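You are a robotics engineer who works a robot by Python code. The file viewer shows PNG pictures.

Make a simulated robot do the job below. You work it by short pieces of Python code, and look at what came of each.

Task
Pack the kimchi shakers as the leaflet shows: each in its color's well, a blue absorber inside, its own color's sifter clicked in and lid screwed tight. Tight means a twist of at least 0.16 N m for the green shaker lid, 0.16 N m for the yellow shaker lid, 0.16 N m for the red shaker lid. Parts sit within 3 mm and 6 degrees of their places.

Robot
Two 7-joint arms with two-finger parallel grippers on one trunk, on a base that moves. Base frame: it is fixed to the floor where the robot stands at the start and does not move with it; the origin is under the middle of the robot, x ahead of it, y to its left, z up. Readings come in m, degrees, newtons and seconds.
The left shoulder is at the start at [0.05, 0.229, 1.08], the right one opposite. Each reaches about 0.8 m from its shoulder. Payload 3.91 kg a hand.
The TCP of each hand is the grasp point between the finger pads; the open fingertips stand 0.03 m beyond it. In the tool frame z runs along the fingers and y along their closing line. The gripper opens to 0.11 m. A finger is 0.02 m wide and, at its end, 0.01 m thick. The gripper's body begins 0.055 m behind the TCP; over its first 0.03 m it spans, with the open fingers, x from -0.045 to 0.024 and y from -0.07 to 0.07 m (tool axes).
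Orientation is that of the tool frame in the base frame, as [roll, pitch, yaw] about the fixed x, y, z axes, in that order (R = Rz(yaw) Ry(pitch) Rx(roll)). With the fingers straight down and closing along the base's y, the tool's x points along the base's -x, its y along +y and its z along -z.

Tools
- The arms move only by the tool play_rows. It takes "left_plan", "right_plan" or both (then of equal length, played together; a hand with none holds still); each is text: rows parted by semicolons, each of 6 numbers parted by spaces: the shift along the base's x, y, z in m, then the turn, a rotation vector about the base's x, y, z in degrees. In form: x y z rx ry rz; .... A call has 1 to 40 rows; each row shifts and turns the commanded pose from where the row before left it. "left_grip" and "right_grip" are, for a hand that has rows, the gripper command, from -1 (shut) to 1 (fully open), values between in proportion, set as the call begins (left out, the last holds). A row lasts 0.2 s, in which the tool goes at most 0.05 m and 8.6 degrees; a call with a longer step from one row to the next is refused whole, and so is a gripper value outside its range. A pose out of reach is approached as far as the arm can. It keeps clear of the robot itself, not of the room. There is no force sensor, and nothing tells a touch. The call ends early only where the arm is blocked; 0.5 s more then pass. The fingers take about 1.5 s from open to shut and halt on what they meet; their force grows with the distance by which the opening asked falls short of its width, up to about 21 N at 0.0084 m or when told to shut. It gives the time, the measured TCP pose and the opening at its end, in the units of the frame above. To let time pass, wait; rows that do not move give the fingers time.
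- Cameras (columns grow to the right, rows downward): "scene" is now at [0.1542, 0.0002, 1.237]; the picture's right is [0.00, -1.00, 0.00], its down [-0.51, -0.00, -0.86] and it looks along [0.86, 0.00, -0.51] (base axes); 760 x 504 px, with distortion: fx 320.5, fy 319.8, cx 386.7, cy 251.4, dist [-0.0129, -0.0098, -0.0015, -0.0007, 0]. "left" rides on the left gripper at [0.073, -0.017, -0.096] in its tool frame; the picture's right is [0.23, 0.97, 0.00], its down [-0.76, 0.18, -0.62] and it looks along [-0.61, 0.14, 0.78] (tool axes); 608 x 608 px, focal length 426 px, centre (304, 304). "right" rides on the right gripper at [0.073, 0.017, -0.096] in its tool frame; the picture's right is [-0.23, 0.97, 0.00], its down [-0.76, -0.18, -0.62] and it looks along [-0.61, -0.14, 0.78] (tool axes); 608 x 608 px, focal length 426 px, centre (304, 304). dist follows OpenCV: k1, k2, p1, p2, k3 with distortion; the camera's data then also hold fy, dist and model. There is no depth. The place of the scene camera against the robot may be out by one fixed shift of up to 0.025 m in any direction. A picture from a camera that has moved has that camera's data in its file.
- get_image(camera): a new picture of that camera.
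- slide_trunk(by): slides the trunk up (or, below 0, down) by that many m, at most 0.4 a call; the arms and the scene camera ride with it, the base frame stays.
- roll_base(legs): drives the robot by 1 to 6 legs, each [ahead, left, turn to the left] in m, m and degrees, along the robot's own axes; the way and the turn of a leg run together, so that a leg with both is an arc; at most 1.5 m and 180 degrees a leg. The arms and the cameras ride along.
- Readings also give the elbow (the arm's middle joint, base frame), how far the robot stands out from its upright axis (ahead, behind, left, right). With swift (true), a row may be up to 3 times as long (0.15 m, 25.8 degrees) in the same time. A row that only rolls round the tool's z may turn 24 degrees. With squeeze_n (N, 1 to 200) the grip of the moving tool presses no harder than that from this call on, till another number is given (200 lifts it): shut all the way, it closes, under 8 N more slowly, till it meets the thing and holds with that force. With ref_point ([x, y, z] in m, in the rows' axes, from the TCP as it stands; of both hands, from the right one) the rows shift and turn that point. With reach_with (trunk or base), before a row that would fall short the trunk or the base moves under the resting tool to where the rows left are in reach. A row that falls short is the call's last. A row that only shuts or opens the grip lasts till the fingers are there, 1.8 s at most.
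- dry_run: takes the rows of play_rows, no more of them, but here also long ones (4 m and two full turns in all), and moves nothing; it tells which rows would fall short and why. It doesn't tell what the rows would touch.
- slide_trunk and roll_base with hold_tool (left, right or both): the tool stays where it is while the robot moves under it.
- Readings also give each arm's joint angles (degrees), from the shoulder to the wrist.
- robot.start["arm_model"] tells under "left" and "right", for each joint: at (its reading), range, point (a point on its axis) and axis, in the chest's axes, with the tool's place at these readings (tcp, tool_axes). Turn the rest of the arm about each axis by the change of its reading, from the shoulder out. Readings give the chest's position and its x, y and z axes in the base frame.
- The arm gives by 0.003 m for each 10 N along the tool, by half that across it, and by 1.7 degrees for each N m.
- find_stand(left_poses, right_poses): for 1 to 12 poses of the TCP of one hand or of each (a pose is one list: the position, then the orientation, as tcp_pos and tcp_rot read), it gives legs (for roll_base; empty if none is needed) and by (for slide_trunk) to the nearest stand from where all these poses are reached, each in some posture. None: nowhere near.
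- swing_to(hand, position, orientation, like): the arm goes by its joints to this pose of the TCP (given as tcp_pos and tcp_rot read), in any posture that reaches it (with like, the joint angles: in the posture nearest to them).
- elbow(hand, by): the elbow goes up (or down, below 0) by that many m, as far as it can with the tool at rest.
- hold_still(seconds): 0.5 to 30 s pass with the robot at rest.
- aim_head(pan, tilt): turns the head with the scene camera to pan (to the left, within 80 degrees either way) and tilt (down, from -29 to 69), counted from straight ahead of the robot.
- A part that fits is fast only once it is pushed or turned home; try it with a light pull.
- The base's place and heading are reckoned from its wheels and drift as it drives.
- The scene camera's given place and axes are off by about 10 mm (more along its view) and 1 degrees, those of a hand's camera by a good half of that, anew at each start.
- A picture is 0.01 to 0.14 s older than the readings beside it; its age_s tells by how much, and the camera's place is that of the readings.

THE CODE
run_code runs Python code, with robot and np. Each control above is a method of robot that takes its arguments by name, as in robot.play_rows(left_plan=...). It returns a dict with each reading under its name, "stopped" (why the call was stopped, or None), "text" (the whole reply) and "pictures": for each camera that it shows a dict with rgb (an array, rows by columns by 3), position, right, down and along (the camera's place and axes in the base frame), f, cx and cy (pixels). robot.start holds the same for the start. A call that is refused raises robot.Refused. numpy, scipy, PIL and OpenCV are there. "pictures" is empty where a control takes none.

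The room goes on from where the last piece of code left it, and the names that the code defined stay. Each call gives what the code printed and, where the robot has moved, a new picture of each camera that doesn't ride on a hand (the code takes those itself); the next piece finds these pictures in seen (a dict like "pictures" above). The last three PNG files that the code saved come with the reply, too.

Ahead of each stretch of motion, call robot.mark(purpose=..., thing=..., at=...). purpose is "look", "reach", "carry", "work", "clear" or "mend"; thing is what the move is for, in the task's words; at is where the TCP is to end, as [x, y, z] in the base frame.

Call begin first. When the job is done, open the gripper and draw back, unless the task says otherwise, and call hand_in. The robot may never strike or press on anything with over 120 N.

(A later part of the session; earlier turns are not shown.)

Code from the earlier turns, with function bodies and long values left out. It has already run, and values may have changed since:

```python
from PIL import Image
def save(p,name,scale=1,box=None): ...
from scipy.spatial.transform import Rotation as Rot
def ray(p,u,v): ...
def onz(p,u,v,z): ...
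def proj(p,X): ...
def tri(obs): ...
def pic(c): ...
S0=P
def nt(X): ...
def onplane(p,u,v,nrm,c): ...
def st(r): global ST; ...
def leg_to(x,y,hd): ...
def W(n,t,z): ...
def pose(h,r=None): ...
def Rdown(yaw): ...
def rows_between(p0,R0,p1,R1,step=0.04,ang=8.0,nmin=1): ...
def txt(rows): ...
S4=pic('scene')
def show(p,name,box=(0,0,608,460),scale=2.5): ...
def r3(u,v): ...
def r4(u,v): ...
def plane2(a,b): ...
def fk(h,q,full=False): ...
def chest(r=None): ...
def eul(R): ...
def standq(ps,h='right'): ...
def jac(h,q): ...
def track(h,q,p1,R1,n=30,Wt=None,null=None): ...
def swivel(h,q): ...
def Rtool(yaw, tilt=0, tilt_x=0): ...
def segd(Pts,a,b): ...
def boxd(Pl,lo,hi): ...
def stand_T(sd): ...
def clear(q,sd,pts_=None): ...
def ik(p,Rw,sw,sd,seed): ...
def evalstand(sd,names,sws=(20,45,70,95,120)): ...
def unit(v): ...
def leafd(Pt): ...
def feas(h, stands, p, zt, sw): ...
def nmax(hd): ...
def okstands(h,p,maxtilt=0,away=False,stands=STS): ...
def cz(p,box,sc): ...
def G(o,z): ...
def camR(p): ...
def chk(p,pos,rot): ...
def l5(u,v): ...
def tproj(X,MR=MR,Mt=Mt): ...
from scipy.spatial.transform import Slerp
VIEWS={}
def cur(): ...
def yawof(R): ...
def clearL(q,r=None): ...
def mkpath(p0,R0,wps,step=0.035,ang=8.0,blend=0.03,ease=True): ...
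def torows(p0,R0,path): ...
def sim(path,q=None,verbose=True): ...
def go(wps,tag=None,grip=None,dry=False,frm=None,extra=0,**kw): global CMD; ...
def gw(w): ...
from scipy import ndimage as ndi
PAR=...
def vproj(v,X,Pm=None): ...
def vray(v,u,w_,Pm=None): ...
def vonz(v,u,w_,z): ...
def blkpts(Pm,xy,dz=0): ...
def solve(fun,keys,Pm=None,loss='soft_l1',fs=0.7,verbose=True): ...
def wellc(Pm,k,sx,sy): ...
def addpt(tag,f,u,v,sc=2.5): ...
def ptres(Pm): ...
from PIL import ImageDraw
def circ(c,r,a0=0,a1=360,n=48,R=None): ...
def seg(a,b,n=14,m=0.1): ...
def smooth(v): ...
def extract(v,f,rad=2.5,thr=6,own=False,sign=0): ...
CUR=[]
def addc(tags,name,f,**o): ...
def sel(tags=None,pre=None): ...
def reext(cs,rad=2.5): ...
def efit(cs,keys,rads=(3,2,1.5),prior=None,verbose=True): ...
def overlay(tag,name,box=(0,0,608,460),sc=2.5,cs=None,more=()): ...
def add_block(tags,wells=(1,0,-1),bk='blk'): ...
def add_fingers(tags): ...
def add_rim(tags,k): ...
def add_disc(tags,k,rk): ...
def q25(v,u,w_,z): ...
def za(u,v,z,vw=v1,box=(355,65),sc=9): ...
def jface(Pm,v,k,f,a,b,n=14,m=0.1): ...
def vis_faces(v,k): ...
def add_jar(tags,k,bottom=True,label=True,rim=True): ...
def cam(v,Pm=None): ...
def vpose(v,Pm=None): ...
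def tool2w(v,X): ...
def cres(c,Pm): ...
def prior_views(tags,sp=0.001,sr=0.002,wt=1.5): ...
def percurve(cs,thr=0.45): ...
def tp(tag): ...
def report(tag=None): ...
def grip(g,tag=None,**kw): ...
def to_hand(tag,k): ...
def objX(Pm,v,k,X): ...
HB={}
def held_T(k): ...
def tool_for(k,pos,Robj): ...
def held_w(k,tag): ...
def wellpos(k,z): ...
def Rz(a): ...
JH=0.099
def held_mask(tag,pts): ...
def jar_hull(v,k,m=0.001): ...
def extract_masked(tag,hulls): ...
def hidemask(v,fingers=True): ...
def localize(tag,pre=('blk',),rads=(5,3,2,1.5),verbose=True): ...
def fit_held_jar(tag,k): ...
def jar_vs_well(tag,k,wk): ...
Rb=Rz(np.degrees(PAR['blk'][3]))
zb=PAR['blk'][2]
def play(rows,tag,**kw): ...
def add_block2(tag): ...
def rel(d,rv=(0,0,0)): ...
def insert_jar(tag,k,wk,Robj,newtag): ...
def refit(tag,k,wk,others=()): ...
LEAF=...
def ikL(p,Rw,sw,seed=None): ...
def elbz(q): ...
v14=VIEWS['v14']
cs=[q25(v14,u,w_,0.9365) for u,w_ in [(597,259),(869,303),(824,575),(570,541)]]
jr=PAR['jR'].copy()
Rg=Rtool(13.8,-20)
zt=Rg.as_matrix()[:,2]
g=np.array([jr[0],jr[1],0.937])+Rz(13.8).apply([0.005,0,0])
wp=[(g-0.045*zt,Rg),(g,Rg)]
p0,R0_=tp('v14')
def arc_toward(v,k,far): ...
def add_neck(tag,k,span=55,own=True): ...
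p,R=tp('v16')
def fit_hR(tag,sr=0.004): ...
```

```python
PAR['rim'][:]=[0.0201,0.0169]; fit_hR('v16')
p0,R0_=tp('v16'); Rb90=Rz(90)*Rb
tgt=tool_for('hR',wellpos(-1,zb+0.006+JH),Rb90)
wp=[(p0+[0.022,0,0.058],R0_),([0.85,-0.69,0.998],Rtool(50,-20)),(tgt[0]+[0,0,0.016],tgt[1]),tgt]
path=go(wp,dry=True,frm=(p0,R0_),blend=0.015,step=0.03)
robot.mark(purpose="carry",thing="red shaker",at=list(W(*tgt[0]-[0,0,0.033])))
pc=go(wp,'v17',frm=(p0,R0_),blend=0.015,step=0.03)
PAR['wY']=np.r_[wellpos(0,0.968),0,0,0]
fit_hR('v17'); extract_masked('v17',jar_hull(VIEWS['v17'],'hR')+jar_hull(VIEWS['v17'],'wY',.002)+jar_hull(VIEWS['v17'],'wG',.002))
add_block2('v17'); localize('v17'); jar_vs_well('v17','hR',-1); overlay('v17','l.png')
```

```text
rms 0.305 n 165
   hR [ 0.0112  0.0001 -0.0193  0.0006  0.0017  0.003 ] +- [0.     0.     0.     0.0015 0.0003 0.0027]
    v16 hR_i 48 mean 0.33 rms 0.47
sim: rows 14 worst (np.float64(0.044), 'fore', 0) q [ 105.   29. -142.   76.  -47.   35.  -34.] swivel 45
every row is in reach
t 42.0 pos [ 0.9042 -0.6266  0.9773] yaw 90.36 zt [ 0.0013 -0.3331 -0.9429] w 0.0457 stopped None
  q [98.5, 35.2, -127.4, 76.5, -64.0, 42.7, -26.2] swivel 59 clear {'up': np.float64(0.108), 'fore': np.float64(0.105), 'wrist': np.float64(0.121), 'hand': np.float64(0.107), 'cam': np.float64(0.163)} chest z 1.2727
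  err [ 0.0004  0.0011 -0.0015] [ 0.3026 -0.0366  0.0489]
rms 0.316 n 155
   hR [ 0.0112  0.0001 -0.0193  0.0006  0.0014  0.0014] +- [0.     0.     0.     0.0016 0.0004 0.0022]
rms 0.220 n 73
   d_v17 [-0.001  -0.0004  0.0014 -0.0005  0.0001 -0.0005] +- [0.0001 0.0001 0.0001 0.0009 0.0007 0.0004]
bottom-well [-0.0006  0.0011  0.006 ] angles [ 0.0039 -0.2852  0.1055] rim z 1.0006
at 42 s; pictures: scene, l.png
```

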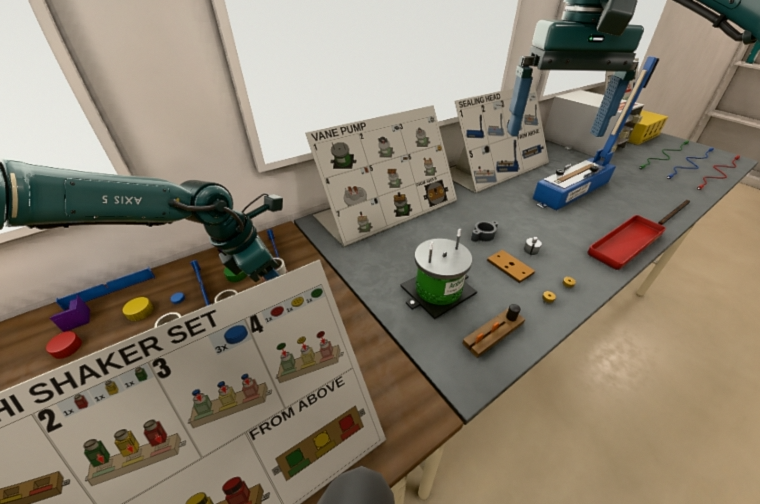

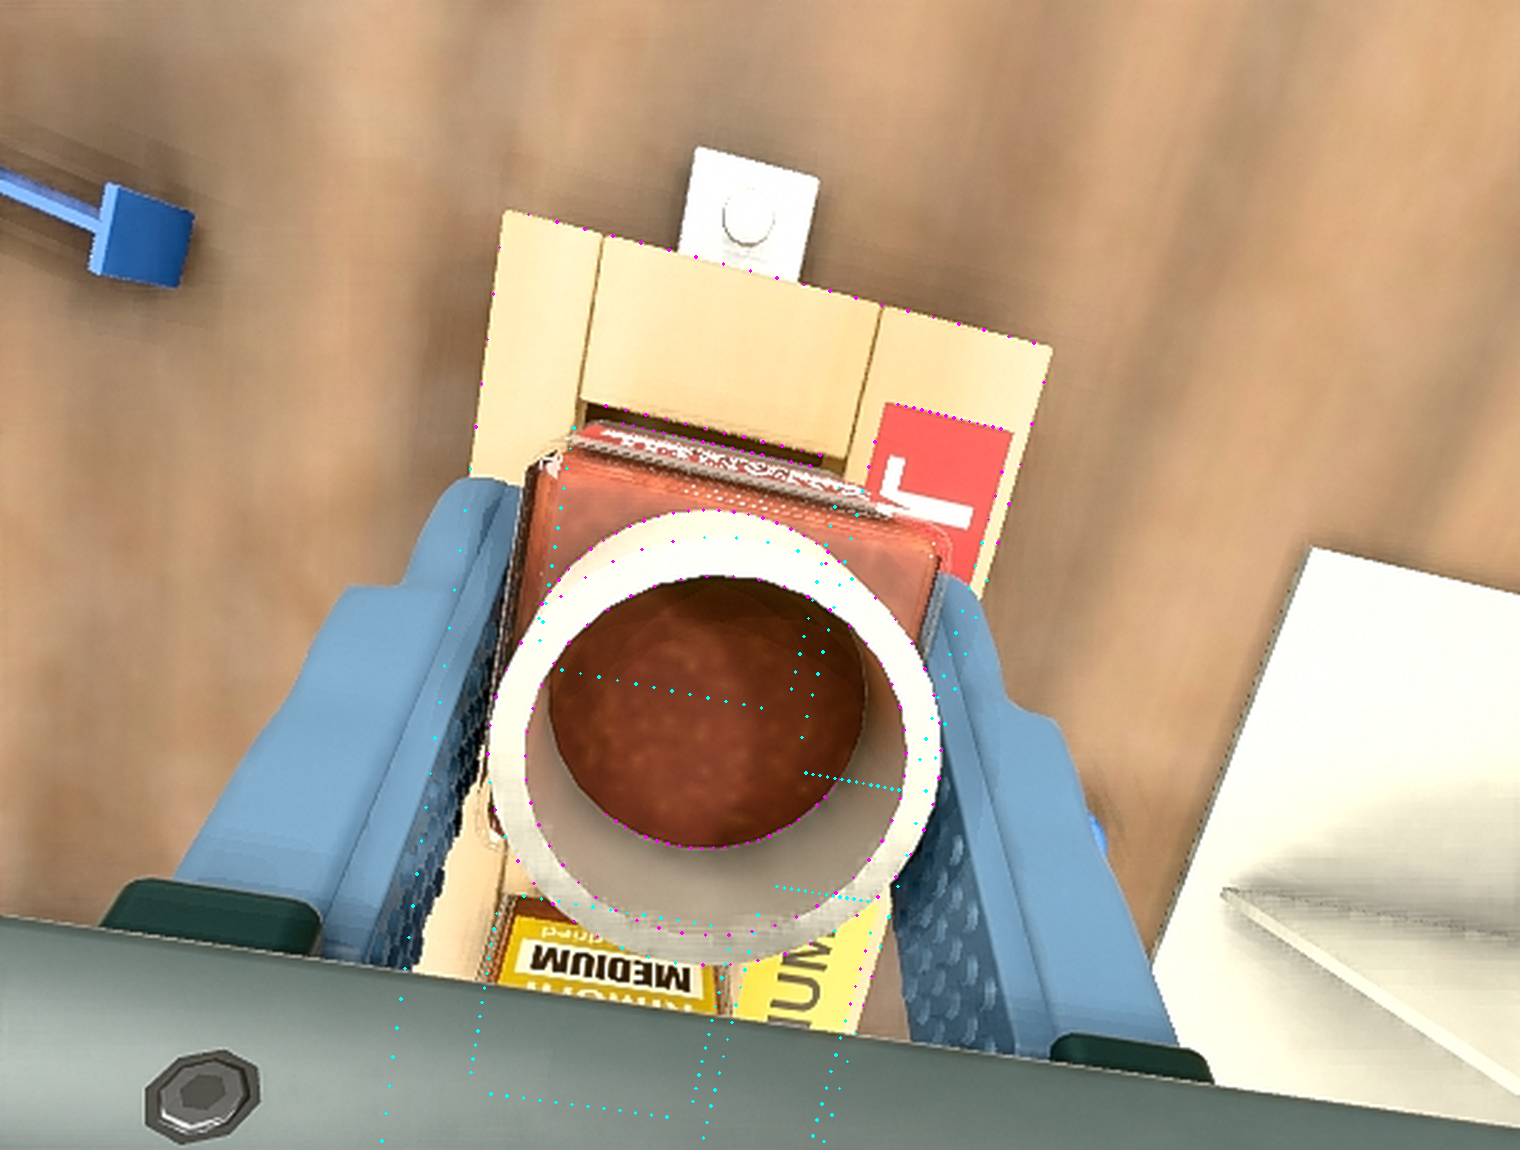

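```python
insert_jar('v17','hR',-1,Rb90,'v18')
def refitR(tag):
    addc(tag,'hR_o',lambda Pm,v:objX(Pm,v,'hR',circ([0,0,0],Pm['rim'][0])),own=True); addc(tag,'hR_i',lambda Pm,v:objX(Pm,v,'hR',circ([0,0,0],Pm['rim'][1])),own=True); add_neck(tag,'hR',50)
    efit(sel([tag],pre=['hR']),{'hR':[0,1,2]},rads=(5,2.5,1.5))
    extract_masked(tag,jar_hull(VIEWS[tag],'hR')+jar_hull(VIEWS[tag],'wY',.002)+jar_hull(VIEWS[tag],'wG',.002))
    add_block2(tag); localize(tag); jar_vs_well(tag,'hR',-1)
refitR('v18')
```

```text
t 43.0 pos [ 0.9047 -0.6288  0.963 ] yaw 90.23 zt [-0.0038 -0.3399 -0.9404] w 0.0457 stopped None
  q [96.1, 34.8, -126.8, 74.9, -63.8, 41.5, -27.5] swivel 60 clear {'up': np.float64(0.1), 'fore': np.float64(0.098), 'wrist': np.float64(0.123), 'hand': np.float64(0.113), 'cam': np.float64(0.165)} chest z 1.2727
rms 0.333 n 137
   hR [ 0.0112  0.0001 -0.0193  0.0006  0.0014  0.0014] +- [0. 0. 0.]
rms 0.252 n 65
   d_v18 [-0.0007  0.0011  0.0006 -0.0049  0.0001  0.0012] +- [0.0001 0.0002 0.0001 0.0023 0.0008 0.0005]
bottom-well [-0.0002 -0.0005 -0.0091] angles [0.2687 0.3818 0.0709] rim z 0.9855
at 43 s; pictures: scene
```

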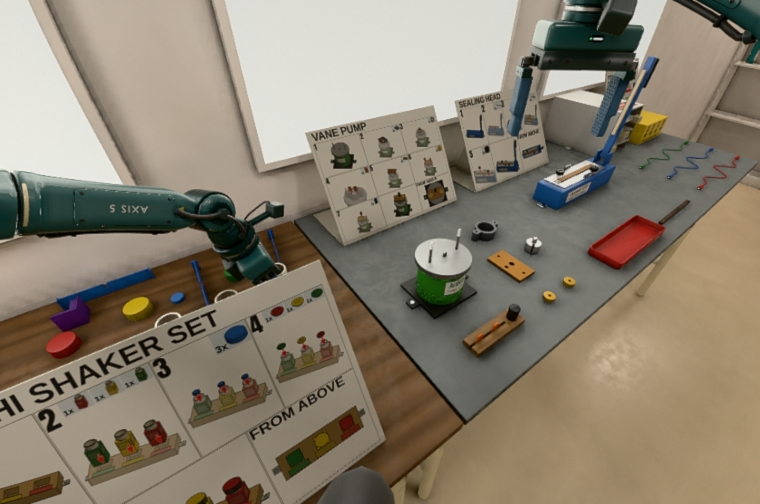

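```python
pc=play([rel([0,0.0002,-0.010]),rel([0,0,-0.006]),rel([0,0,-0.0025])],'v19'); refitR('v19')
# gusset edge: intersect planes from two views
def vplane(v,a,b):
    o,d1=vray(v,a[0]/2.5-.5,a[1]/2.5-.5); _,d2=vray(v,b[0]/2.5-.5,b[1]/2.5-.5); n=unit(np.cross(d1,d2)); return n,n@o
foot=q25(VIEWS['v17'],1222,892,0.865); print('gusset foot',foot,q25(VIEWS['v14'],1195,604,0.865))
for u,w_ in [(1520,1085)]:
    o,d=vray(VIEWS['v17'],u/2.5-.5,w_/2.5-.5); print('edge pt',o+d*(foot[1]-o[1])/d[1])
o,d=vray(VIEWS['v14'],1520/2.5-.5,552/2.5-.5); print('edge pt',o+d*(foot[1]-o[1])/d[1])
def box_edges(lo,hi):
    out=[]
    for ax in range(3):
        o=[i for i in range(3) if i!=ax]
        for a in (lo,hi):
            for b in (lo,hi):
                p=np.zeros(3);p[o[0]]=a[o[0]];p[o[1]]=b[o[1]];q=p.copy();p[ax]=lo[ax];q[ax]=hi[ax];out.append((p,q))
    return out
def scene_over(S,pos,rot,name,box,sc,shift=(0,0,0),sy=1):
    R=Rot.from_euler('xyz',rot,degrees=True).as_matrix(); im=Image.fromarray(S['rgb']).crop(box); im=im.resize((im.width*sc,im.height*sc),Image.LANCZOS); d=ImageDraw.Draw(im)
    for (lo,hi),col in [(([-.045,-.06,-.11],[.024,.06,-.055]),'red'),(([-.01,.055,-.04],[.01,.065,.03]),'yellow'),(([-.01,-.065,-.04],[.01,-.055,.03]),'yellow'),(([.06,sy*.017-.017,-.125],[.1,sy*.017+.017,-.085]),'cyan')]:
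        for a,b in box_edges(lo,hi):
            uv=proj(S,np.array([a,b])@R.T+np.array(pos)+np.array(shift)); d.line([tuple((p+.5-box[:2])*sc) for p in uv],fill=col)
    im.save(name)
scene_over(S0,[0.4994,0.1758,1.0858],[180,0.1,-179.8],'a.png',(110,10,330,240),5,shift=(0.012,0.003,0),sy=-1)
scene_over(S4,[0.886,-0.1419,1.2712],[179.9,-0.2,-161.5],'b.png',(490,0,670,150),6,shift=(0.012,0.003,0))
S=pic('scene'); save(S,'c.png',8,(180,160,320,310))
```

```text
t 43.8 pos [ 0.9053 -0.6278  0.9457] yaw 90.25 zt [-0.003  -0.3408 -0.9401] w 0.0457 stopped None
  q [93.7, 34.0, -126.6, 73.2, -64.0, 40.2, -28.3] swivel 59 clear {'up': np.float64(0.092), 'fore': np.float64(0.089), 'wrist': np.float64(0.123), 'hand': np.float64(0.12), 'cam': np.float64(0.166)} chest z 1.2728
rms 0.323 n 141
   hR [ 0.0112  0.0001 -0.0193  0.0006  0.0014  0.0014] +- [0. 0. 0.]
rms 0.256 n 72
   d_v19 [-0.0012  0.0006 -0.0001 -0.0042  0.0003  0.0012] +- [0.0001 0.0001 0.0001 0.0018 0.0009 0.0005]
bottom-well [ 0.0001 -0.0001 -0.0271] angles [0.2316 0.3998 0.0935] rim z 0.9676
gusset foot [ 0.7585 -0.5756  0.865 ] [ 0.7563 -0.576   0.865 ]
edge pt [ 0.7362 -0.5756  0.9364]
edge pt [ 0.7297 -0.5756  0.955 ]
at 44 s; pictures: scene, a.png, b.png, c.png
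```

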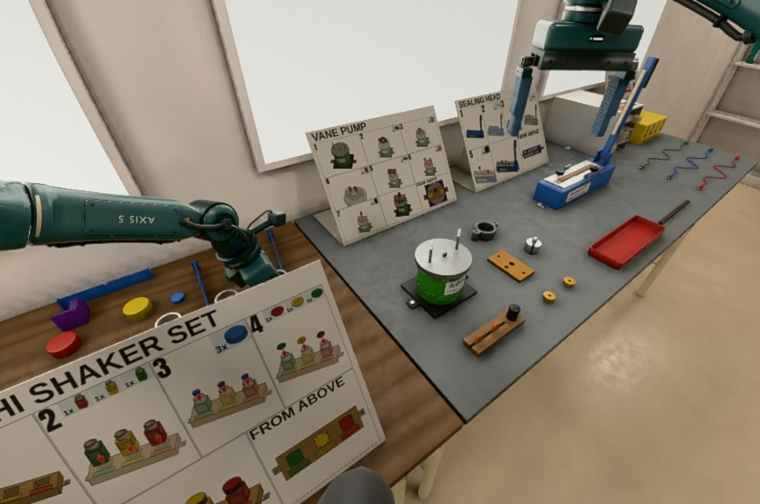

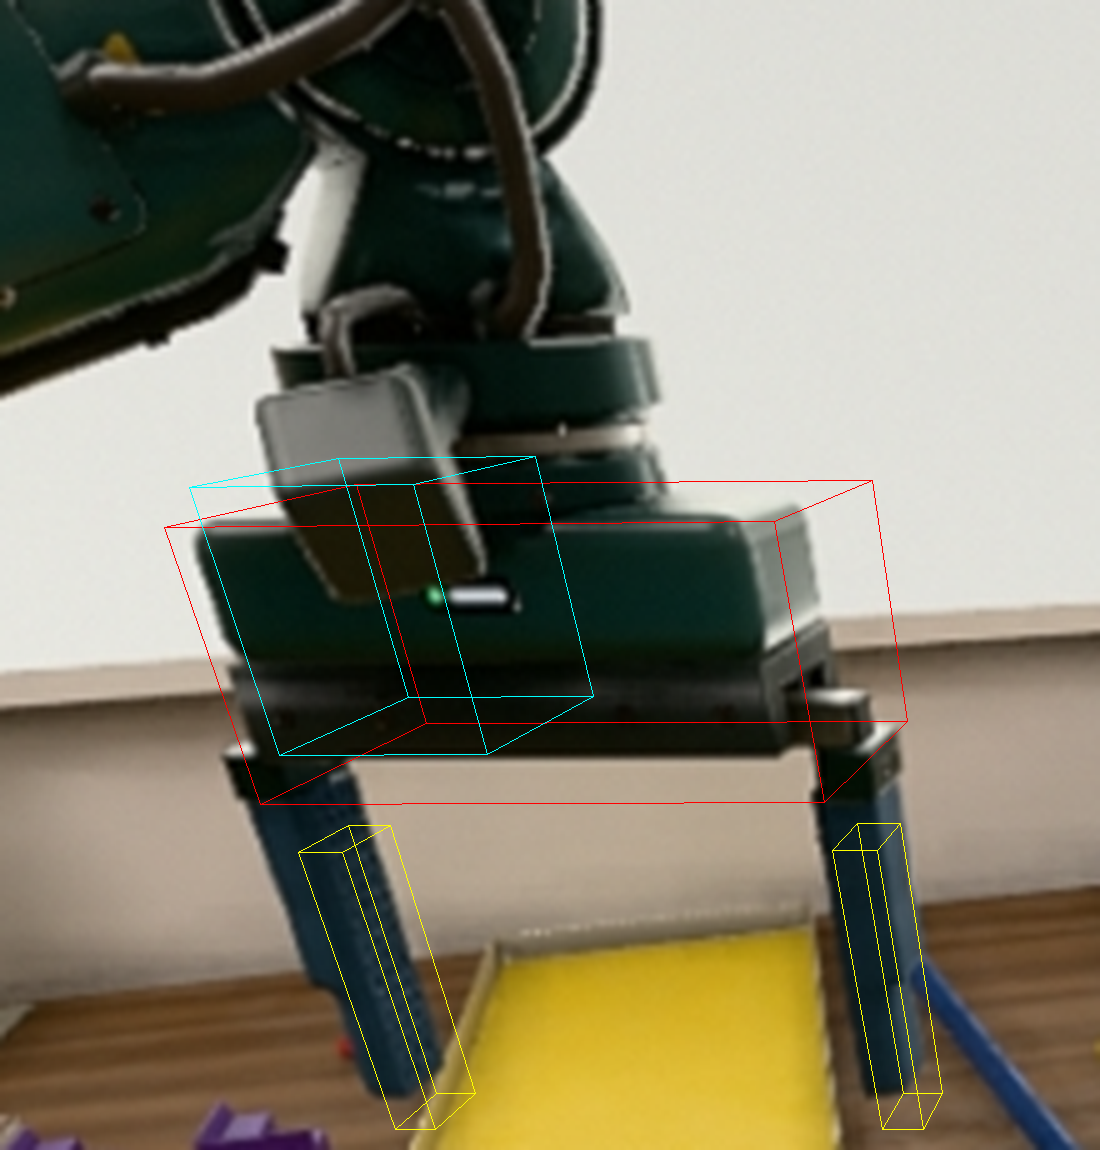

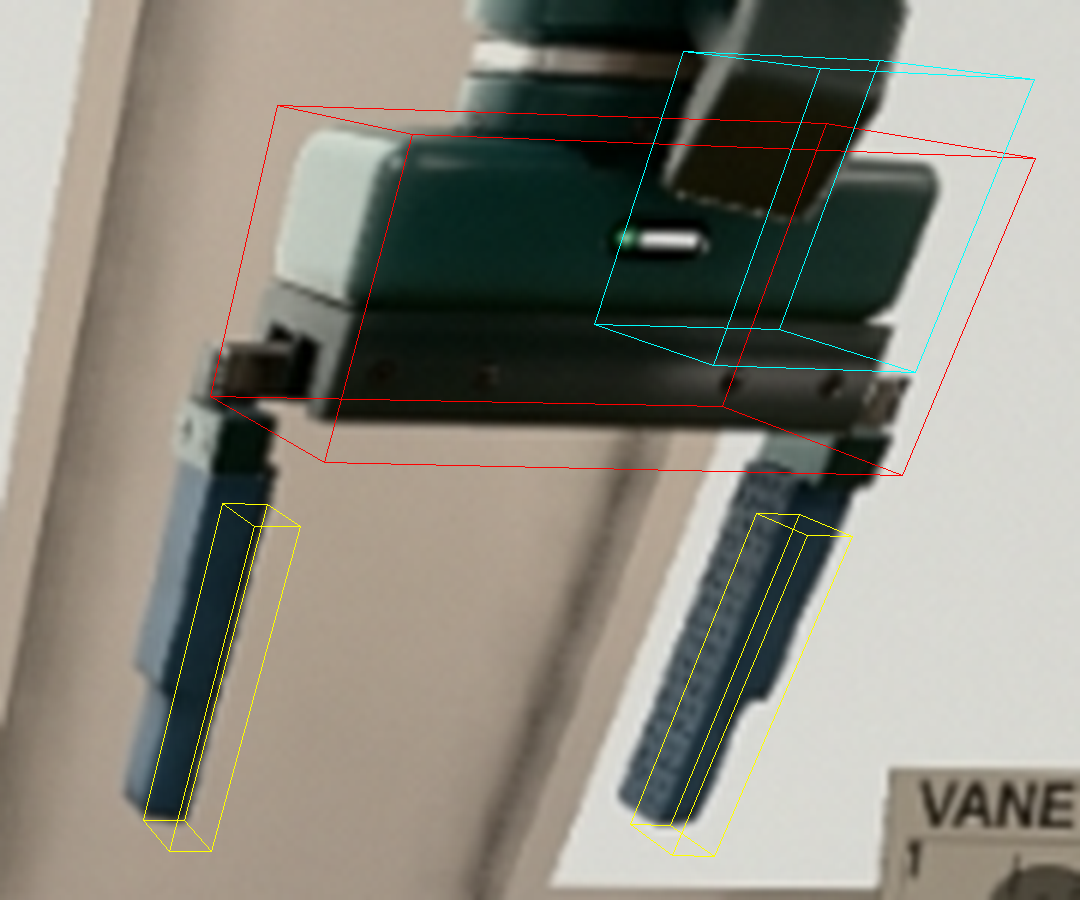

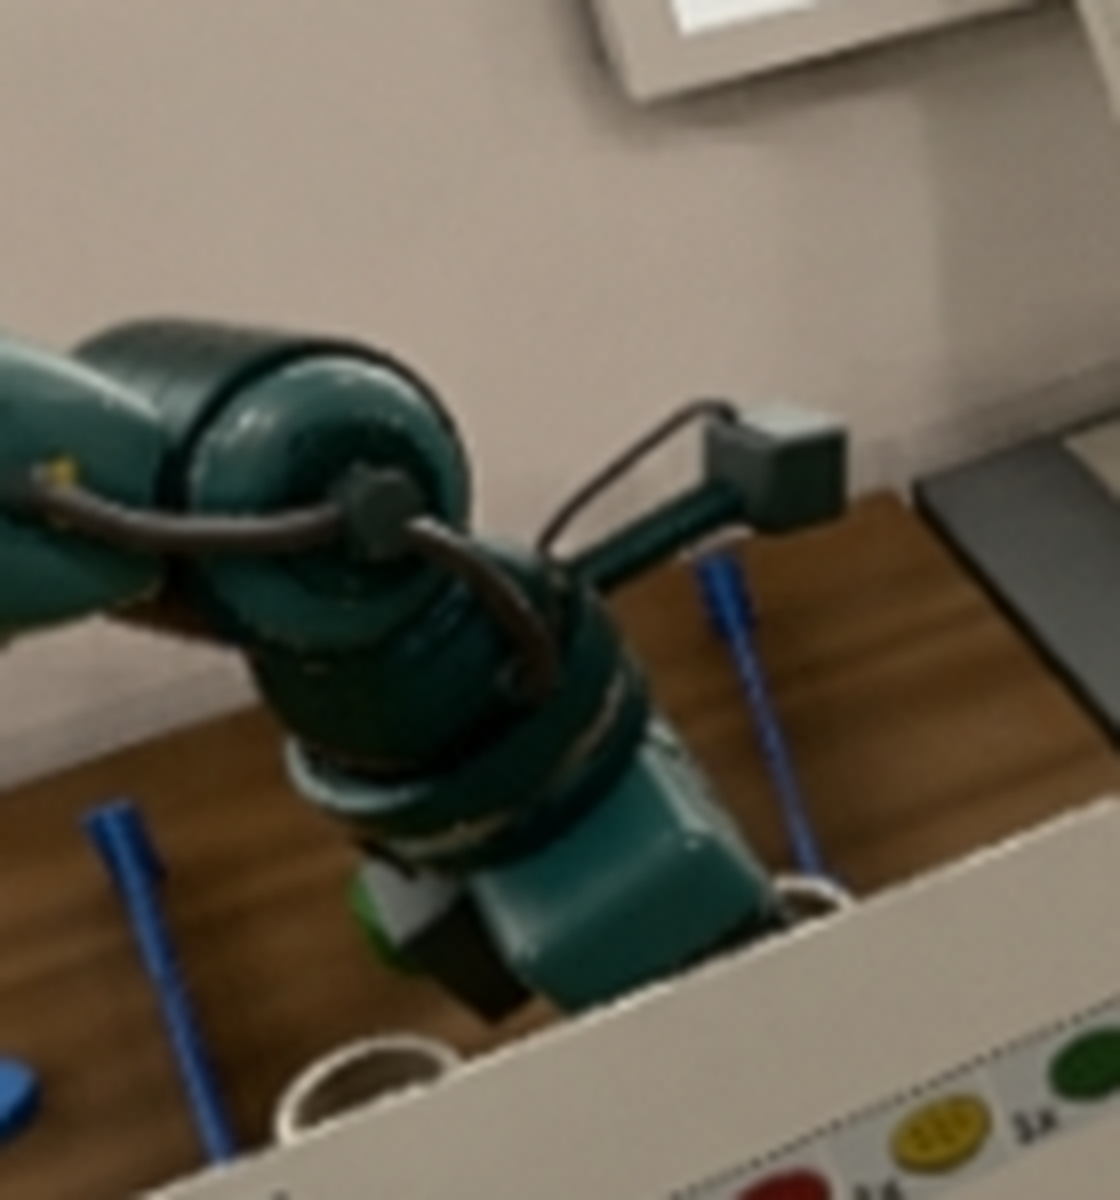

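```python
def toward(v,c): o,_=cam(v); return np.degrees(np.arctan2(o[1]-c[1],o[0]-c[0]))
PAR['tz']=np.array([0.861]); PAR['rA2']=np.array([0.0135]); 
for t in ('v8','v2'):
    for k,rk in (('A2','rA'),('lY','rL')):
        a=toward(VIEWS[t],PAR[k]); addc(t,'bot_'+k,lambda Pm,v,k=k,rk=rk,a=a:circ([Pm[k][0],Pm[k][1],Pm['tz'][0]],Pm[rk][0],a-50,a+50,20))
for pre in ('bot_A2','bot_lY'): efit(sel(pre=[pre]),dict(tz=None),rads=(3,2,1.5))
print(PAR['A2'],PAR['lY'],PAR['sY'])
overlay('v10','a.png',(470,255,560,335),10,cs=[]); overlay('v3','b.png',(495,215,608,320),9,cs=[]); overlay('v8','c.png',(280,260,380,355),9,cs=sel(['v8'],['bot_lY','lY']))
```

```text
rms 0.117 n 40
   tz [0.8612] +- [0.]
rms 0.306 n 38
   tz [0.8605] +- [0.0001]
[ 1.0005 -0.3169  0.8695] [ 1.0887 -0.3689  0.8815] [ 0.9265 -0.1895  0.8709]
at 44 s; pictures: a.png, b.png, c.png
```

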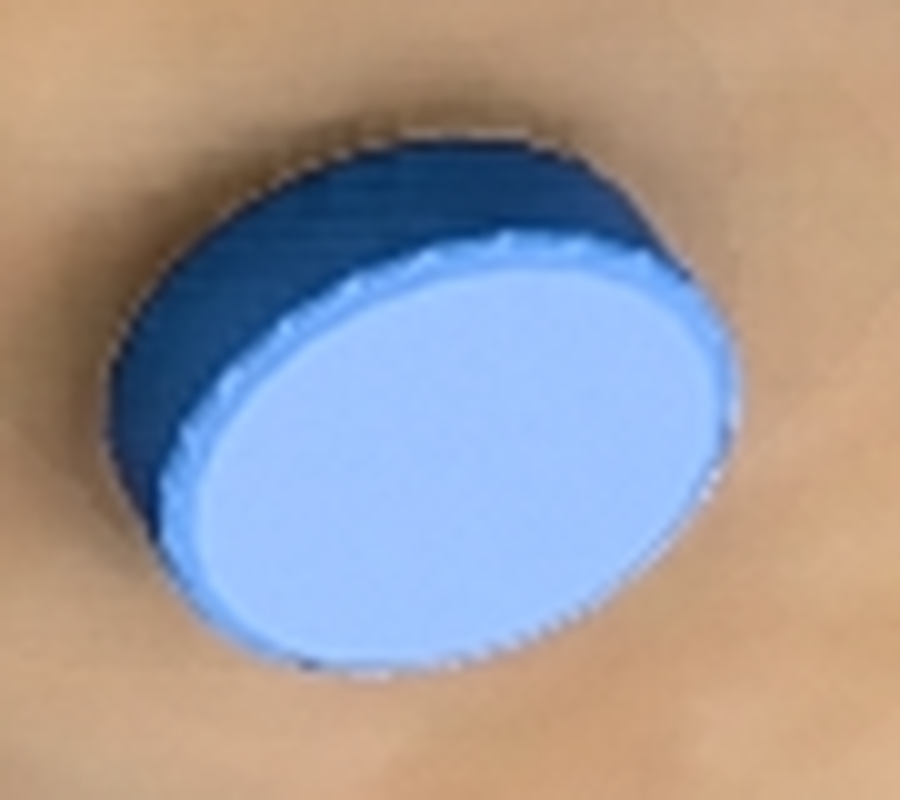

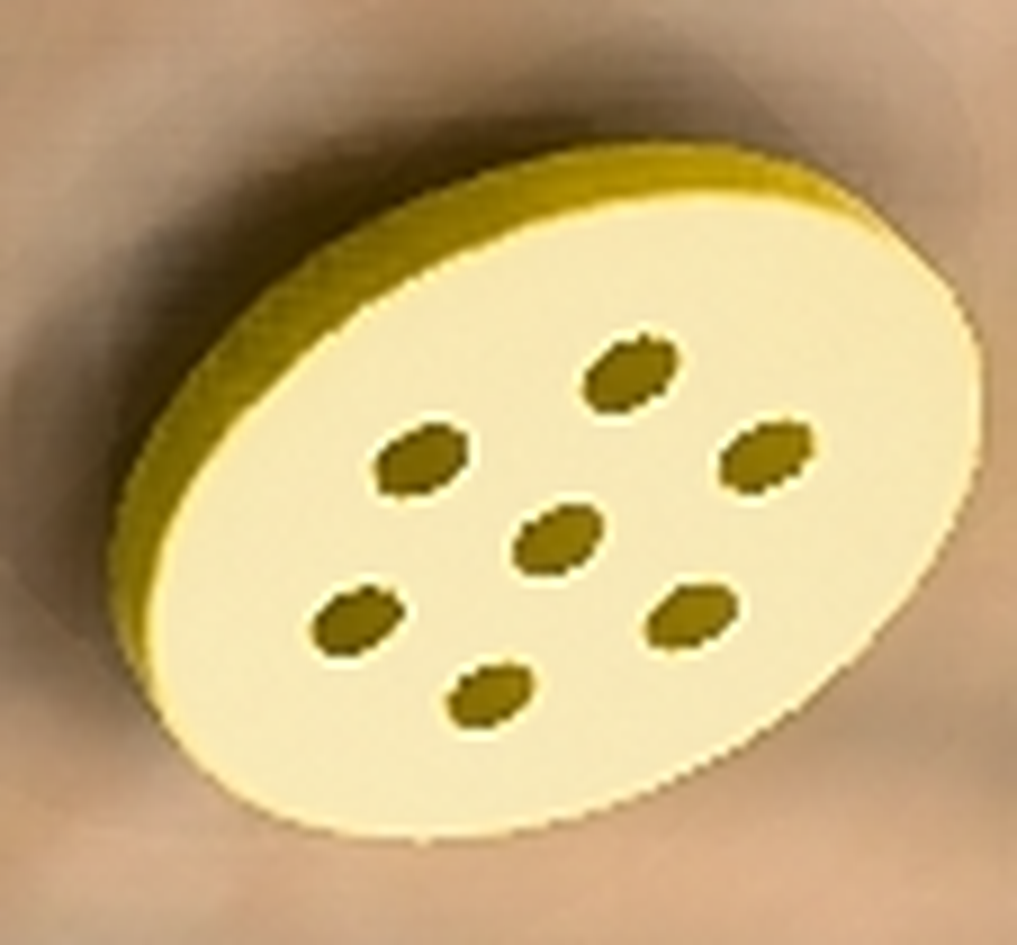

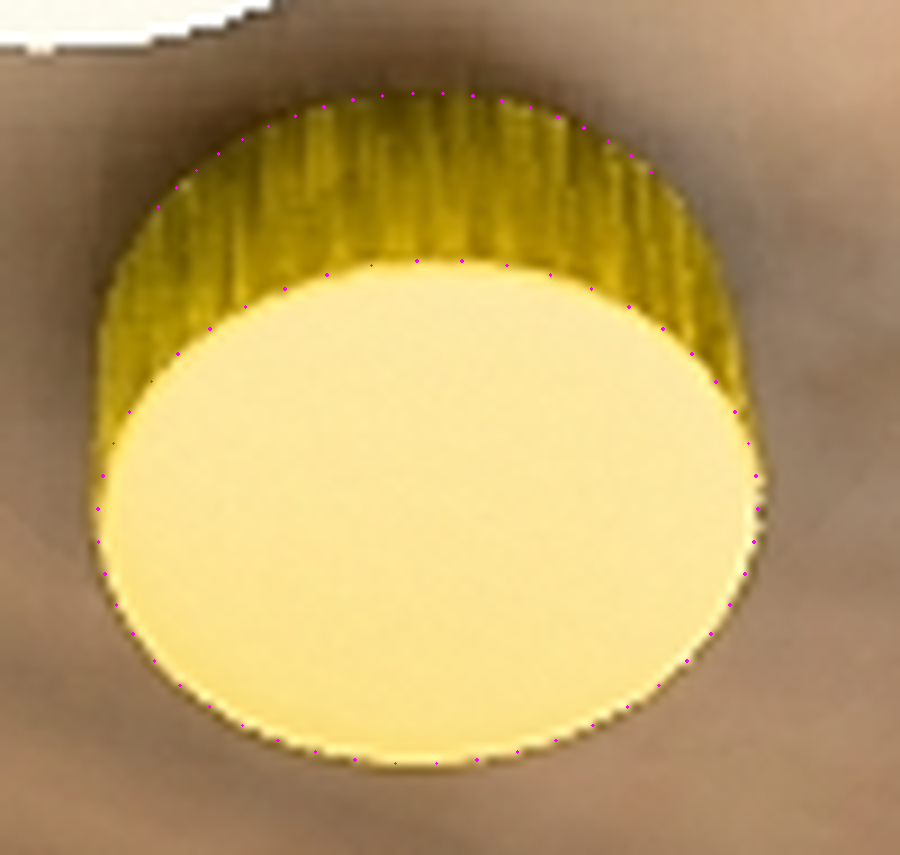

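```python
PAR['tz'][0]=0.860; PAR['wR']=np.r_[wellpos(-1,0.968),0,0,0]
def obstacles(top=0.968,rl=0.02):
    O={}
    O['leaf']=LEAF
    O['rib']=np.array([[0.757-0.3*(z-0.865),t,z] for z in np.linspace(0.865,1.06,20) for t in (-0.576,-0.315)])
    for k in ('wG','wY','wR'):
        c=PAR[k][:3]; O[k]=np.r_[np.concatenate([circ([c[0],c[1],z],rl,n=24) for z in (top,top-0.01)]),np.array([[c[0]+a,c[1]+b,z] for z in (0.948,0.93,0.91) for a in np.linspace(-.023,.023,7) for b in np.linspace(-.023,.023,7)])]
    O['blk']=blkpts(PAR,[[a,b] for a in (-.055,-.03,0,.04) for b in np.linspace(-.145,.145,60)])
    return O
def hand_clear(p,R,w,O):
    out={}; h=w/2+0.001
    B=[([-.023,-.058,-.11],[.024,.058,-.055]),([-.046,-.02,-.11],[0,.02,-.07]),([.06,-.04,-.135],[.105,0.0,-.085]),([-.042,-.042,-.2],[.042,.042,-.11])]
    for s_ in (-1,1):
        for (t_,z0,z1) in ((0.011,0.005,0.03),(0.018,-0.055,0.005)):
            ys=sorted([s_*h,s_*(h+t_)]); B.append(([-.0105,ys[0],z0],[.0105,ys[1],z1]))
    for k,Pts in O.items():
        Pl=R.inv().apply(Pts-p); out[k]=min(boxd(Pl,lo,hi) for lo,hi in B)
    return out
def path_clear(p0,R0,path,w,O=None,skip=()):
    O=O or obstacles(); best={}
    for p1,R1 in path:
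        sl=Slerp([0,1],Rot.concatenate([R0,R1]))
        for s_ in (0.33,0.66,1):
            for k,x in hand_clear(p0+(p1-p0)*s_,sl(s_),w,{k:v for k,v in O.items() if k not in skip}).items(): best[k]=min(best.get(k,9),round(x,3))
        p0,R0=p1,R1
    print('hand clearance',{k:float(x) for k,x in best.items()})
p0,R0_=tp('v19'); a1=PAR['A1']
wp1=[(p0+[0,0.008,0.066],R0_)]
pa=mkpath(p0,R0_,wp1); path_clear(p0,R0_,pa,0.07); q=sim(pa)
wp2=[([0.835,-0.59,1.008],Rtool(90,-6)),([0.812,a1[1],0.958],Rtool(90)),([a1[0]+0.002,a1[1],0.935],Rtool(90))]
pb=mkpath(*pa[-1],wp2,step=0.025,blend=0.015); path_clear(*pa[-1],pb,0.04); q=sim(pb,q)
pc_=mkpath(*pb[-1],[([a1[0],a1[1],0.894],Rtool(90))],step=0.015); path_clear(*pb[-1],pc_,0.036); q=sim(pc_,q); print(clearL(q))
```

```text
hand clearance {'leaf': 0.117, 'rib': 0.12, 'wG': 0.103, 'wY': 0.034, 'wR': 0.013, 'blk': 0.025}
sim: rows 3 worst (np.float64(0.099), 'fore', 0) q [ 102.   38. -127.   80.  -64.   46.  -26.] swivel 61
hand clearance {'leaf': 0.036, 'rib': 0.03, 'wG': 0.101, 'wY': 0.03, 'wR': 0.011, 'blk': 0.013}
sim: rows 8 worst (np.float64(0.023), 'fore', 7) q [ 104.   28. -140.   93.  -76.   47.   -1.] swivel 49
hand clearance {'leaf': 0.035, 'rib': 0.016, 'wG': 0.088, 'wY': 0.017, 'wR': 0.018, 'blk': 0.005}
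sim: rows 4 worst (np.float64(0.018), 'fore', 3) q [  98.   26. -141.   90.  -78.   43.    0.] swivel 48
{'up': np.float64(0.10858087417859913), 'fore': np.float64(0.017765768603570604), 'wrist': np.float64(0.03228408415361148), 'hand': np.float64(0.0631596902804192), 'cam': np.float64(0.10266521792576497)}
at 44 s; pictures: none, as the robot has not moved
```

```python
robot.mark(purpose="clear",thing="red shaker",at=list(W(*(p0+[0,0.008,0.07]))))
wp1=[(p0+[0,0.008,0.070],R0_)]; pa=mkpath(p0,R0_,wp1)
rows=[rel([0,0,0.001]),rel([0,0,0]),rel([0,0,0])]+torows(p0,R0_,pa)
st(robot.play_rows(left_plan=txt(rows),left_grip=gw(0.068)))
robot.mark(purpose="reach",thing="blue absorber",at=list(W(a1[0],a1[1],0.894)))
wp2=[([0.835,-0.59,1.012],Rtool(90,-6)),([0.812,a1[1],0.958],Rtool(90)),([a1[0]+0.002,a1[1],0.935],Rtool(90))]
pc=go(wp2,'v20',frm=pa[-1],step=0.025,blend=0.015,grip=gw(0.036))
def occl(tag,extra=()):
    v=VIEWS[tag]; extract_masked(tag,jar_hull(v,'wR',.002)+jar_hull(v,'wY',.002)+jar_hull(v,'wG',.002)+list(extra))
occl('v20'); add_block2('v20'); localize('v20')
PAR['A1'][2]=0.8693; add_disc('v20','A1','rA'); efit(sel(['v20'],['A1']),dict(A1=[0,1]),rads=(5,2,1.5)); overlay('v20','l.png')
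```

```text
t 47.7 pos [ 0.8102 -0.5796  0.934 ] yaw 89.82 zt [ 0.0019  0.0044 -1.    ] w 0.0356 stopped None
  q [94.4, 35.1, -124.5, 93.5, -88.0, 58.1, 1.5] swivel 64 clear {'up': np.float64(0.096), 'fore': np.float64(0.023), 'wrist': np.float64(0.025), 'hand': np.float64(0.044), 'cam': np.float64(0.084)} chest z 1.2744
  err [ 0.002  -0.0011 -0.001 ] [ 0.2544 -0.1092 -0.1836]
rms 0.257 n 35
   d_v20 [ 0.0004  0.0012  0.0002 -0.     -0.      0.0001] +- [0.0001 0.0001 0.0002 0.0009 0.0009 0.0008]
rms 0.338 n 48
   A1 [ 0.8093 -0.5787  0.8693] +- [0. 0.]
at 48 s; pictures: scene, l.png
```

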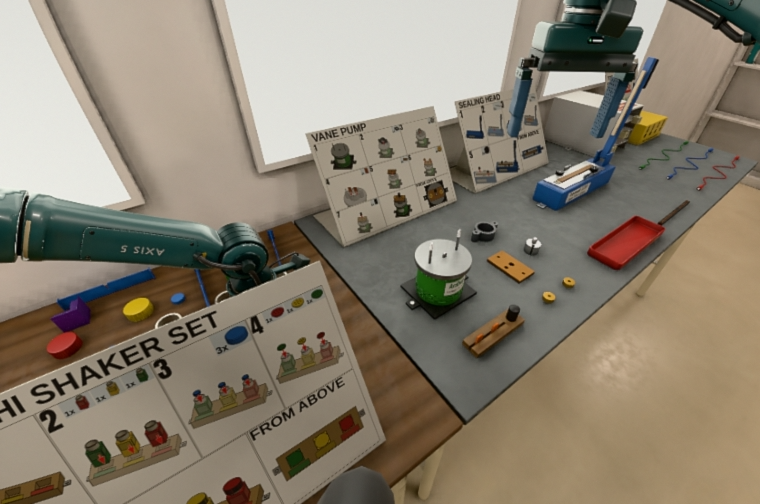

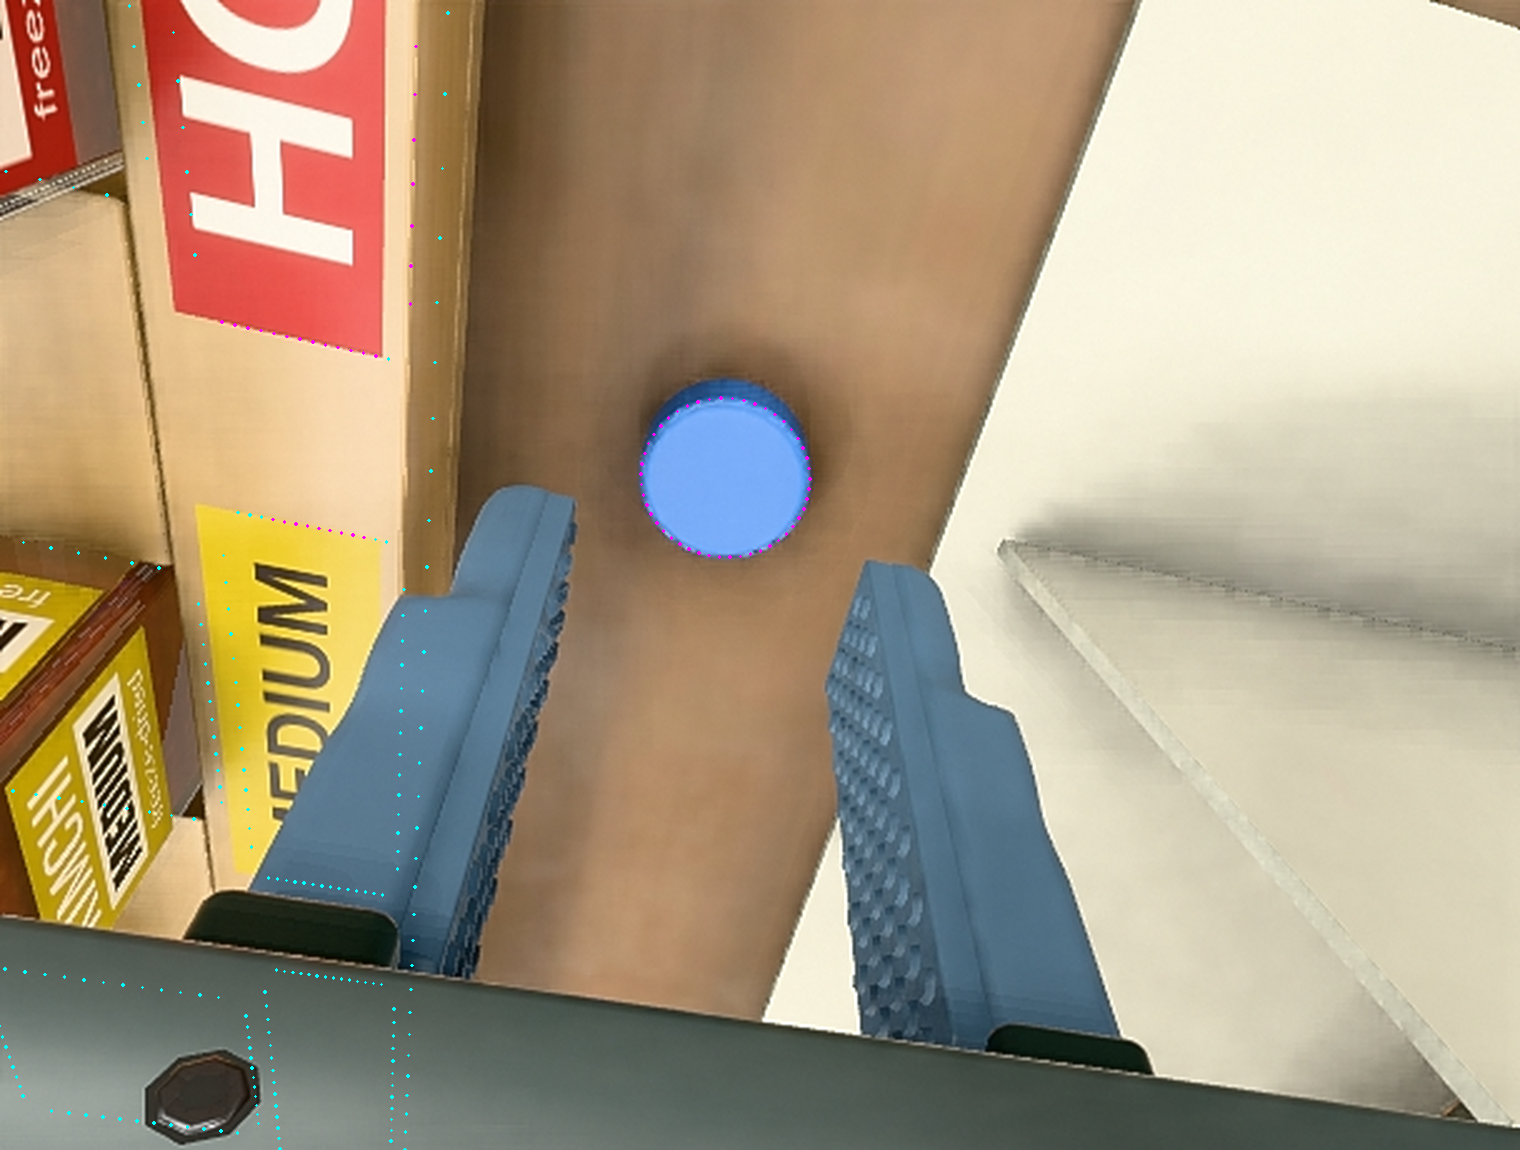

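```python
def gradmag(v):
    if 'gx' not in v:
        im=ndi.gaussian_filter(v['pic']['rgb'].astype(float),(1.0,1.0,0)); v['gy']=np.gradient(im,axis=0); v['gx']=np.gradient(im,axis=1)
    return v['gx'],v['gy']
def coarse(tag,cs,rng=0.006,stp=0.0005,dzs=(0,)):
    """best common shift of the curves' 3D points (x,y,z) by edge strength"""
    v=VIEWS[tag]; gx,gy=gradmag(v); Xs=[];Ns=[]
    for c in cs:
        X=c['f'](PAR,v); uv=vproj(v,X); tg=unit(np.gradient(uv,axis=0)); m=hidemask(v,not c['o'].get('own',False)); ij=uv.round().astype(int)
        ok=(ij>3).all(1)&(ij<604).all(1); ok[ok]&=~m[ij[ok,1],ij[ok,0]]
        Xs.append(X[ok]); Ns.append(np.c_[tg[:,1],-tg[:,0]][ok])
    X=np.concatenate(Xs); Nn=np.concatenate(Ns); best=(-1,None); gr=np.arange(-rng,rng+1e-9,stp)
    for dz in dzs:
      for dx in gr:
        for dy in gr:
            ij=np.clip(vproj(v,X+[dx,dy,dz]).round().astype(int),0,607)
            g=np.linalg.norm(gx[ij[:,1],ij[:,0]]*Nn[:,:1]+gy[ij[:,1],ij[:,0]]*Nn[:,1:],axis=1); sc=np.minimum(g,15).mean()
            if sc>best[0]: best=(sc,np.array([dx,dy,dz]))
    return best[1],best[0],len(X)
def localize(tag,pre=('blk',),rads=(4,2.5,1.5),verbose=True,rng=0.006,sp=0.0015):
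    cs=sel([tag],pre=pre); d,sc,n=coarse(tag,cs,rng); PAR['d_'+tag][:3]-=d
    s=efit(cs,{'d_'+tag:None},rads=rads,prior=prior_views([tag],sp=sp),verbose=verbose); percurve(cs,0.7); return s
def find_obj(tag,k,free=(0,1),rng=0.008):
    cs=sel([tag],pre=[k+'_']); d,sc,n=coarse(tag,cs,rng); PAR[k][:3]+=d; efit(cs,{k:list(free)},rads=(3,2,1.5))
PAR['d_v20'][:]=0; localize('v20'); find_obj('v20','A1'); overlay('v20','l.png'); print(tp('v20')[0])
```

```text
rms 0.332 n 44
   d_v20 [-0.0027  0.0011  0.0003 -0.0002 -0.0001  0.0006] +- [0.0001 0.0002 0.0003 0.0011 0.0011 0.0013]
rms 0.351 n 48
   A1 [ 0.8061 -0.5787  0.8693] +- [0. 0.]
[ 0.8075 -0.5785  0.9343]
at 48 s; pictures: l.png
```

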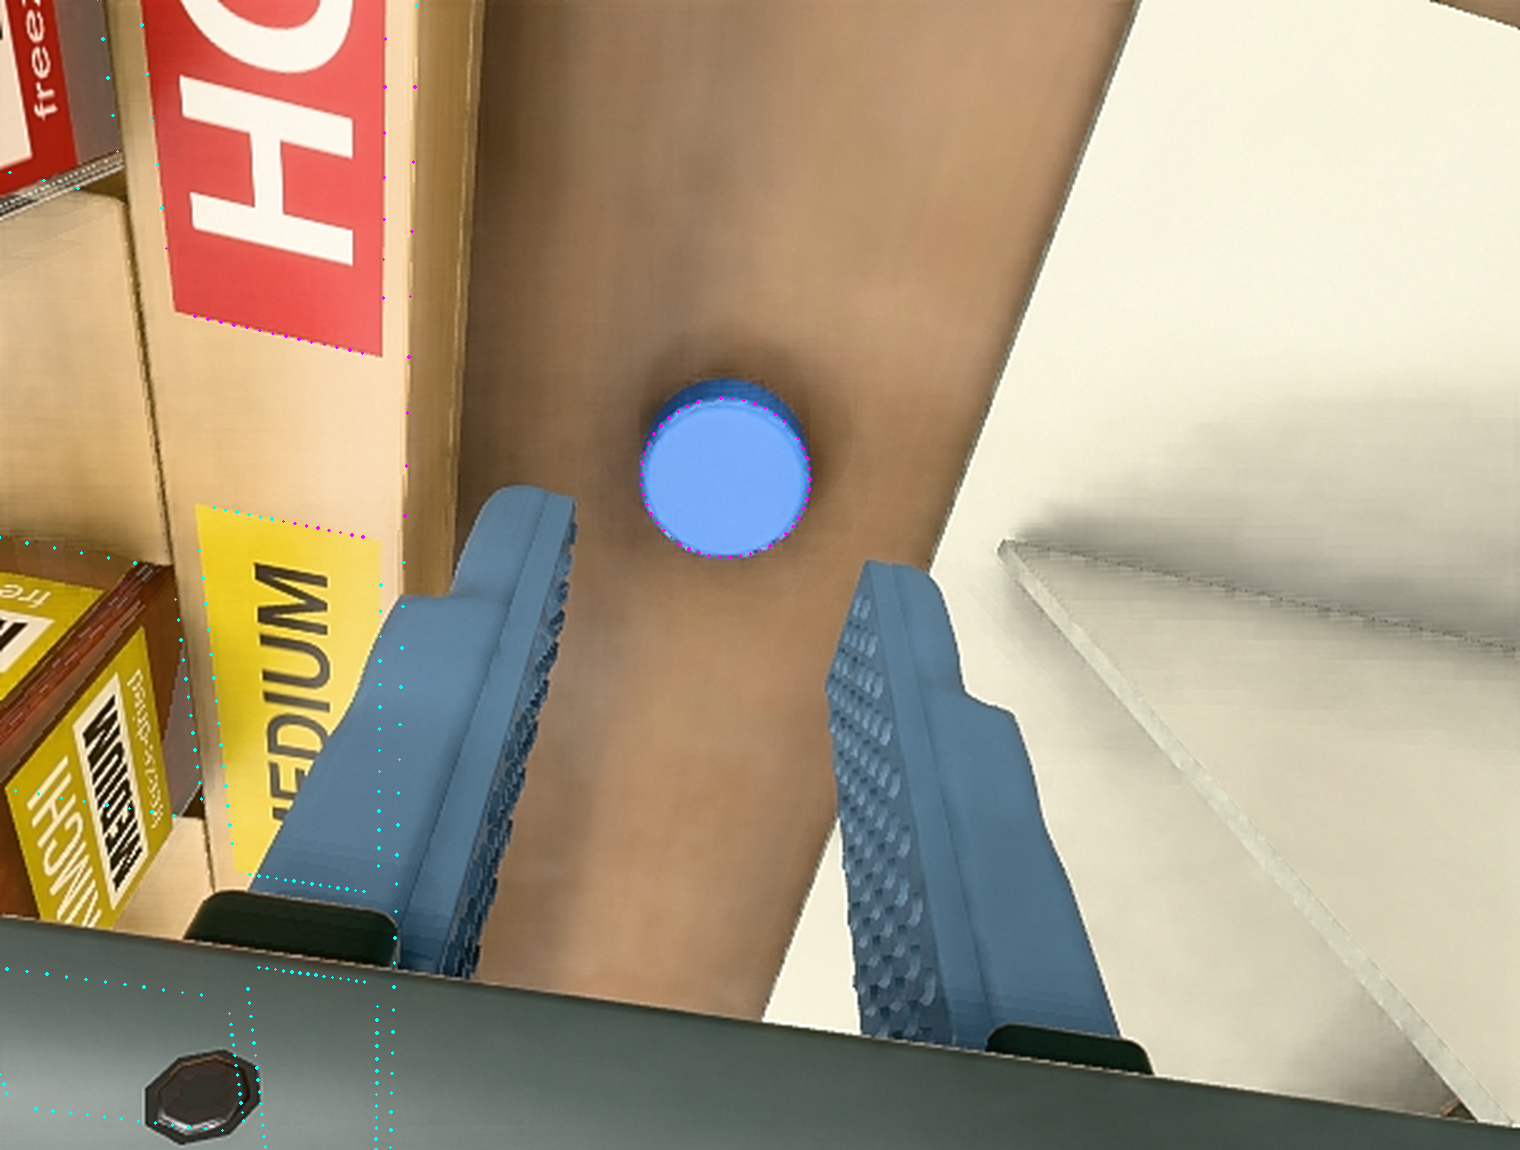

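```python
a1=PAR['A1'].copy()
pc=go([([a1[0],a1[1],0.915],Rtool(90)),([a1[0],a1[1],0.894],Rtool(90))],'v21',frm=tp('v20'),step=0.018,blend=0.005)
pc=grip(-1,'v22',squeeze_n=10)
def fit_held_disc(tag,k,rk,rng=0.004,free=(0,1),a=(-75,75)):
    # top edge of a held disc; near and far arcs only (the fingers hide the sides)
    for nm,(a0,a1_) in (('n',(180+a[0],180+a[1])),('f',(a[0],a[1]))):
        addc(tag,k+'_'+nm,lambda Pm,v,a0=a0,a1_=a1_:objX(Pm,v,k,circ([0,0,0],Pm[rk][0],a0,a1_,24)),own=True)
    cs=sel([tag],pre=[k+'_']); d,sc,n=coarse(tag,cs,rng,stp=0.0003); PAR[k][:3]+=tp(tag)[1].inv().apply(d)
    efit(cs,{k:list(free)},rads=(3,2,1.5)); percurve(cs,0.6)
occl('v22'); add_block2('v22'); localize('v22')
PAR['hA']=np.r_[tp('v22')[1].inv().apply(a1-tp('v22')[0]),0,0,0]; print(PAR['hA'],tp('v22')[0])
fit_held_disc('v22','hA','rA',a=(-50,50)); overlay('v22','l.png',(150,120,450,380),5)
```

```text
t 48.7 pos [ 0.8088 -0.5788  0.8942] yaw 89.96 zt [ 0.0003  0.0062 -1.    ] w 0.0356 stopped None
  q [89.3, 32.9, -125.2, 89.3, -90.3, 54.6, 1.5] swivel 63 clear {'up': np.float64(0.077), 'fore': np.float64(0.019), 'wrist': np.float64(0.033), 'hand': np.float64(0.063), 'cam': np.float64(0.103)} chest z 1.2744
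  err [ 0.0027 -0.0001  0.0002] [ 0.3561 -0.0155 -0.0422]
t 49.9 pos [ 0.8087 -0.5786  0.8944] yaw 89.95 zt [ 0.0005  0.0057 -1.    ] w 0.0248 stopped None
  q [89.3, 33.0, -125.3, 89.5, -90.3, 54.6, 1.6] swivel 63 clear {'up': np.float64(0.077), 'fore': np.float64(0.018), 'wrist': np.float64(0.032), 'hand': np.float64(0.063), 'cam': np.float64(0.103)} chest z 1.2744
code58:18: RuntimeWarning: Mean of empty slice.
  g=np.linalg.norm(gx[ij[:,1],ij[:,0]]*Nn[:,:1]+gy[ij[:,1],ij[:,0]]*Nn[:,1:],axis=1); sc=np.minimum(g,15).mean()
numpy/_core/_methods.py:144: RuntimeWarning: invalid value encountered in scalar divide
  ret = ret.dtype.type(ret / rcount)
Traceback (most recent call last):
  File "code59", line 11, in <module>
    occl('v22'); add_block2('v22'); localize('v22')
                                    ~~~~~~~~^^^^^^^
  File "code58", line 22, in localize
    cs=sel([tag],pre=pre); d,sc,n=coarse(tag,cs,rng); PAR['d_'+tag][:3]-=d
                                                      ^^^^^^^^^^^^^^^^^^^^
numpy._core._exceptions._UFuncOutputCastingError: Cannot cast ufunc 'subtract' output from dtype('O') to dtype('float64') with casting rule 'same_kind'
at 50 s; pictures: scene
```

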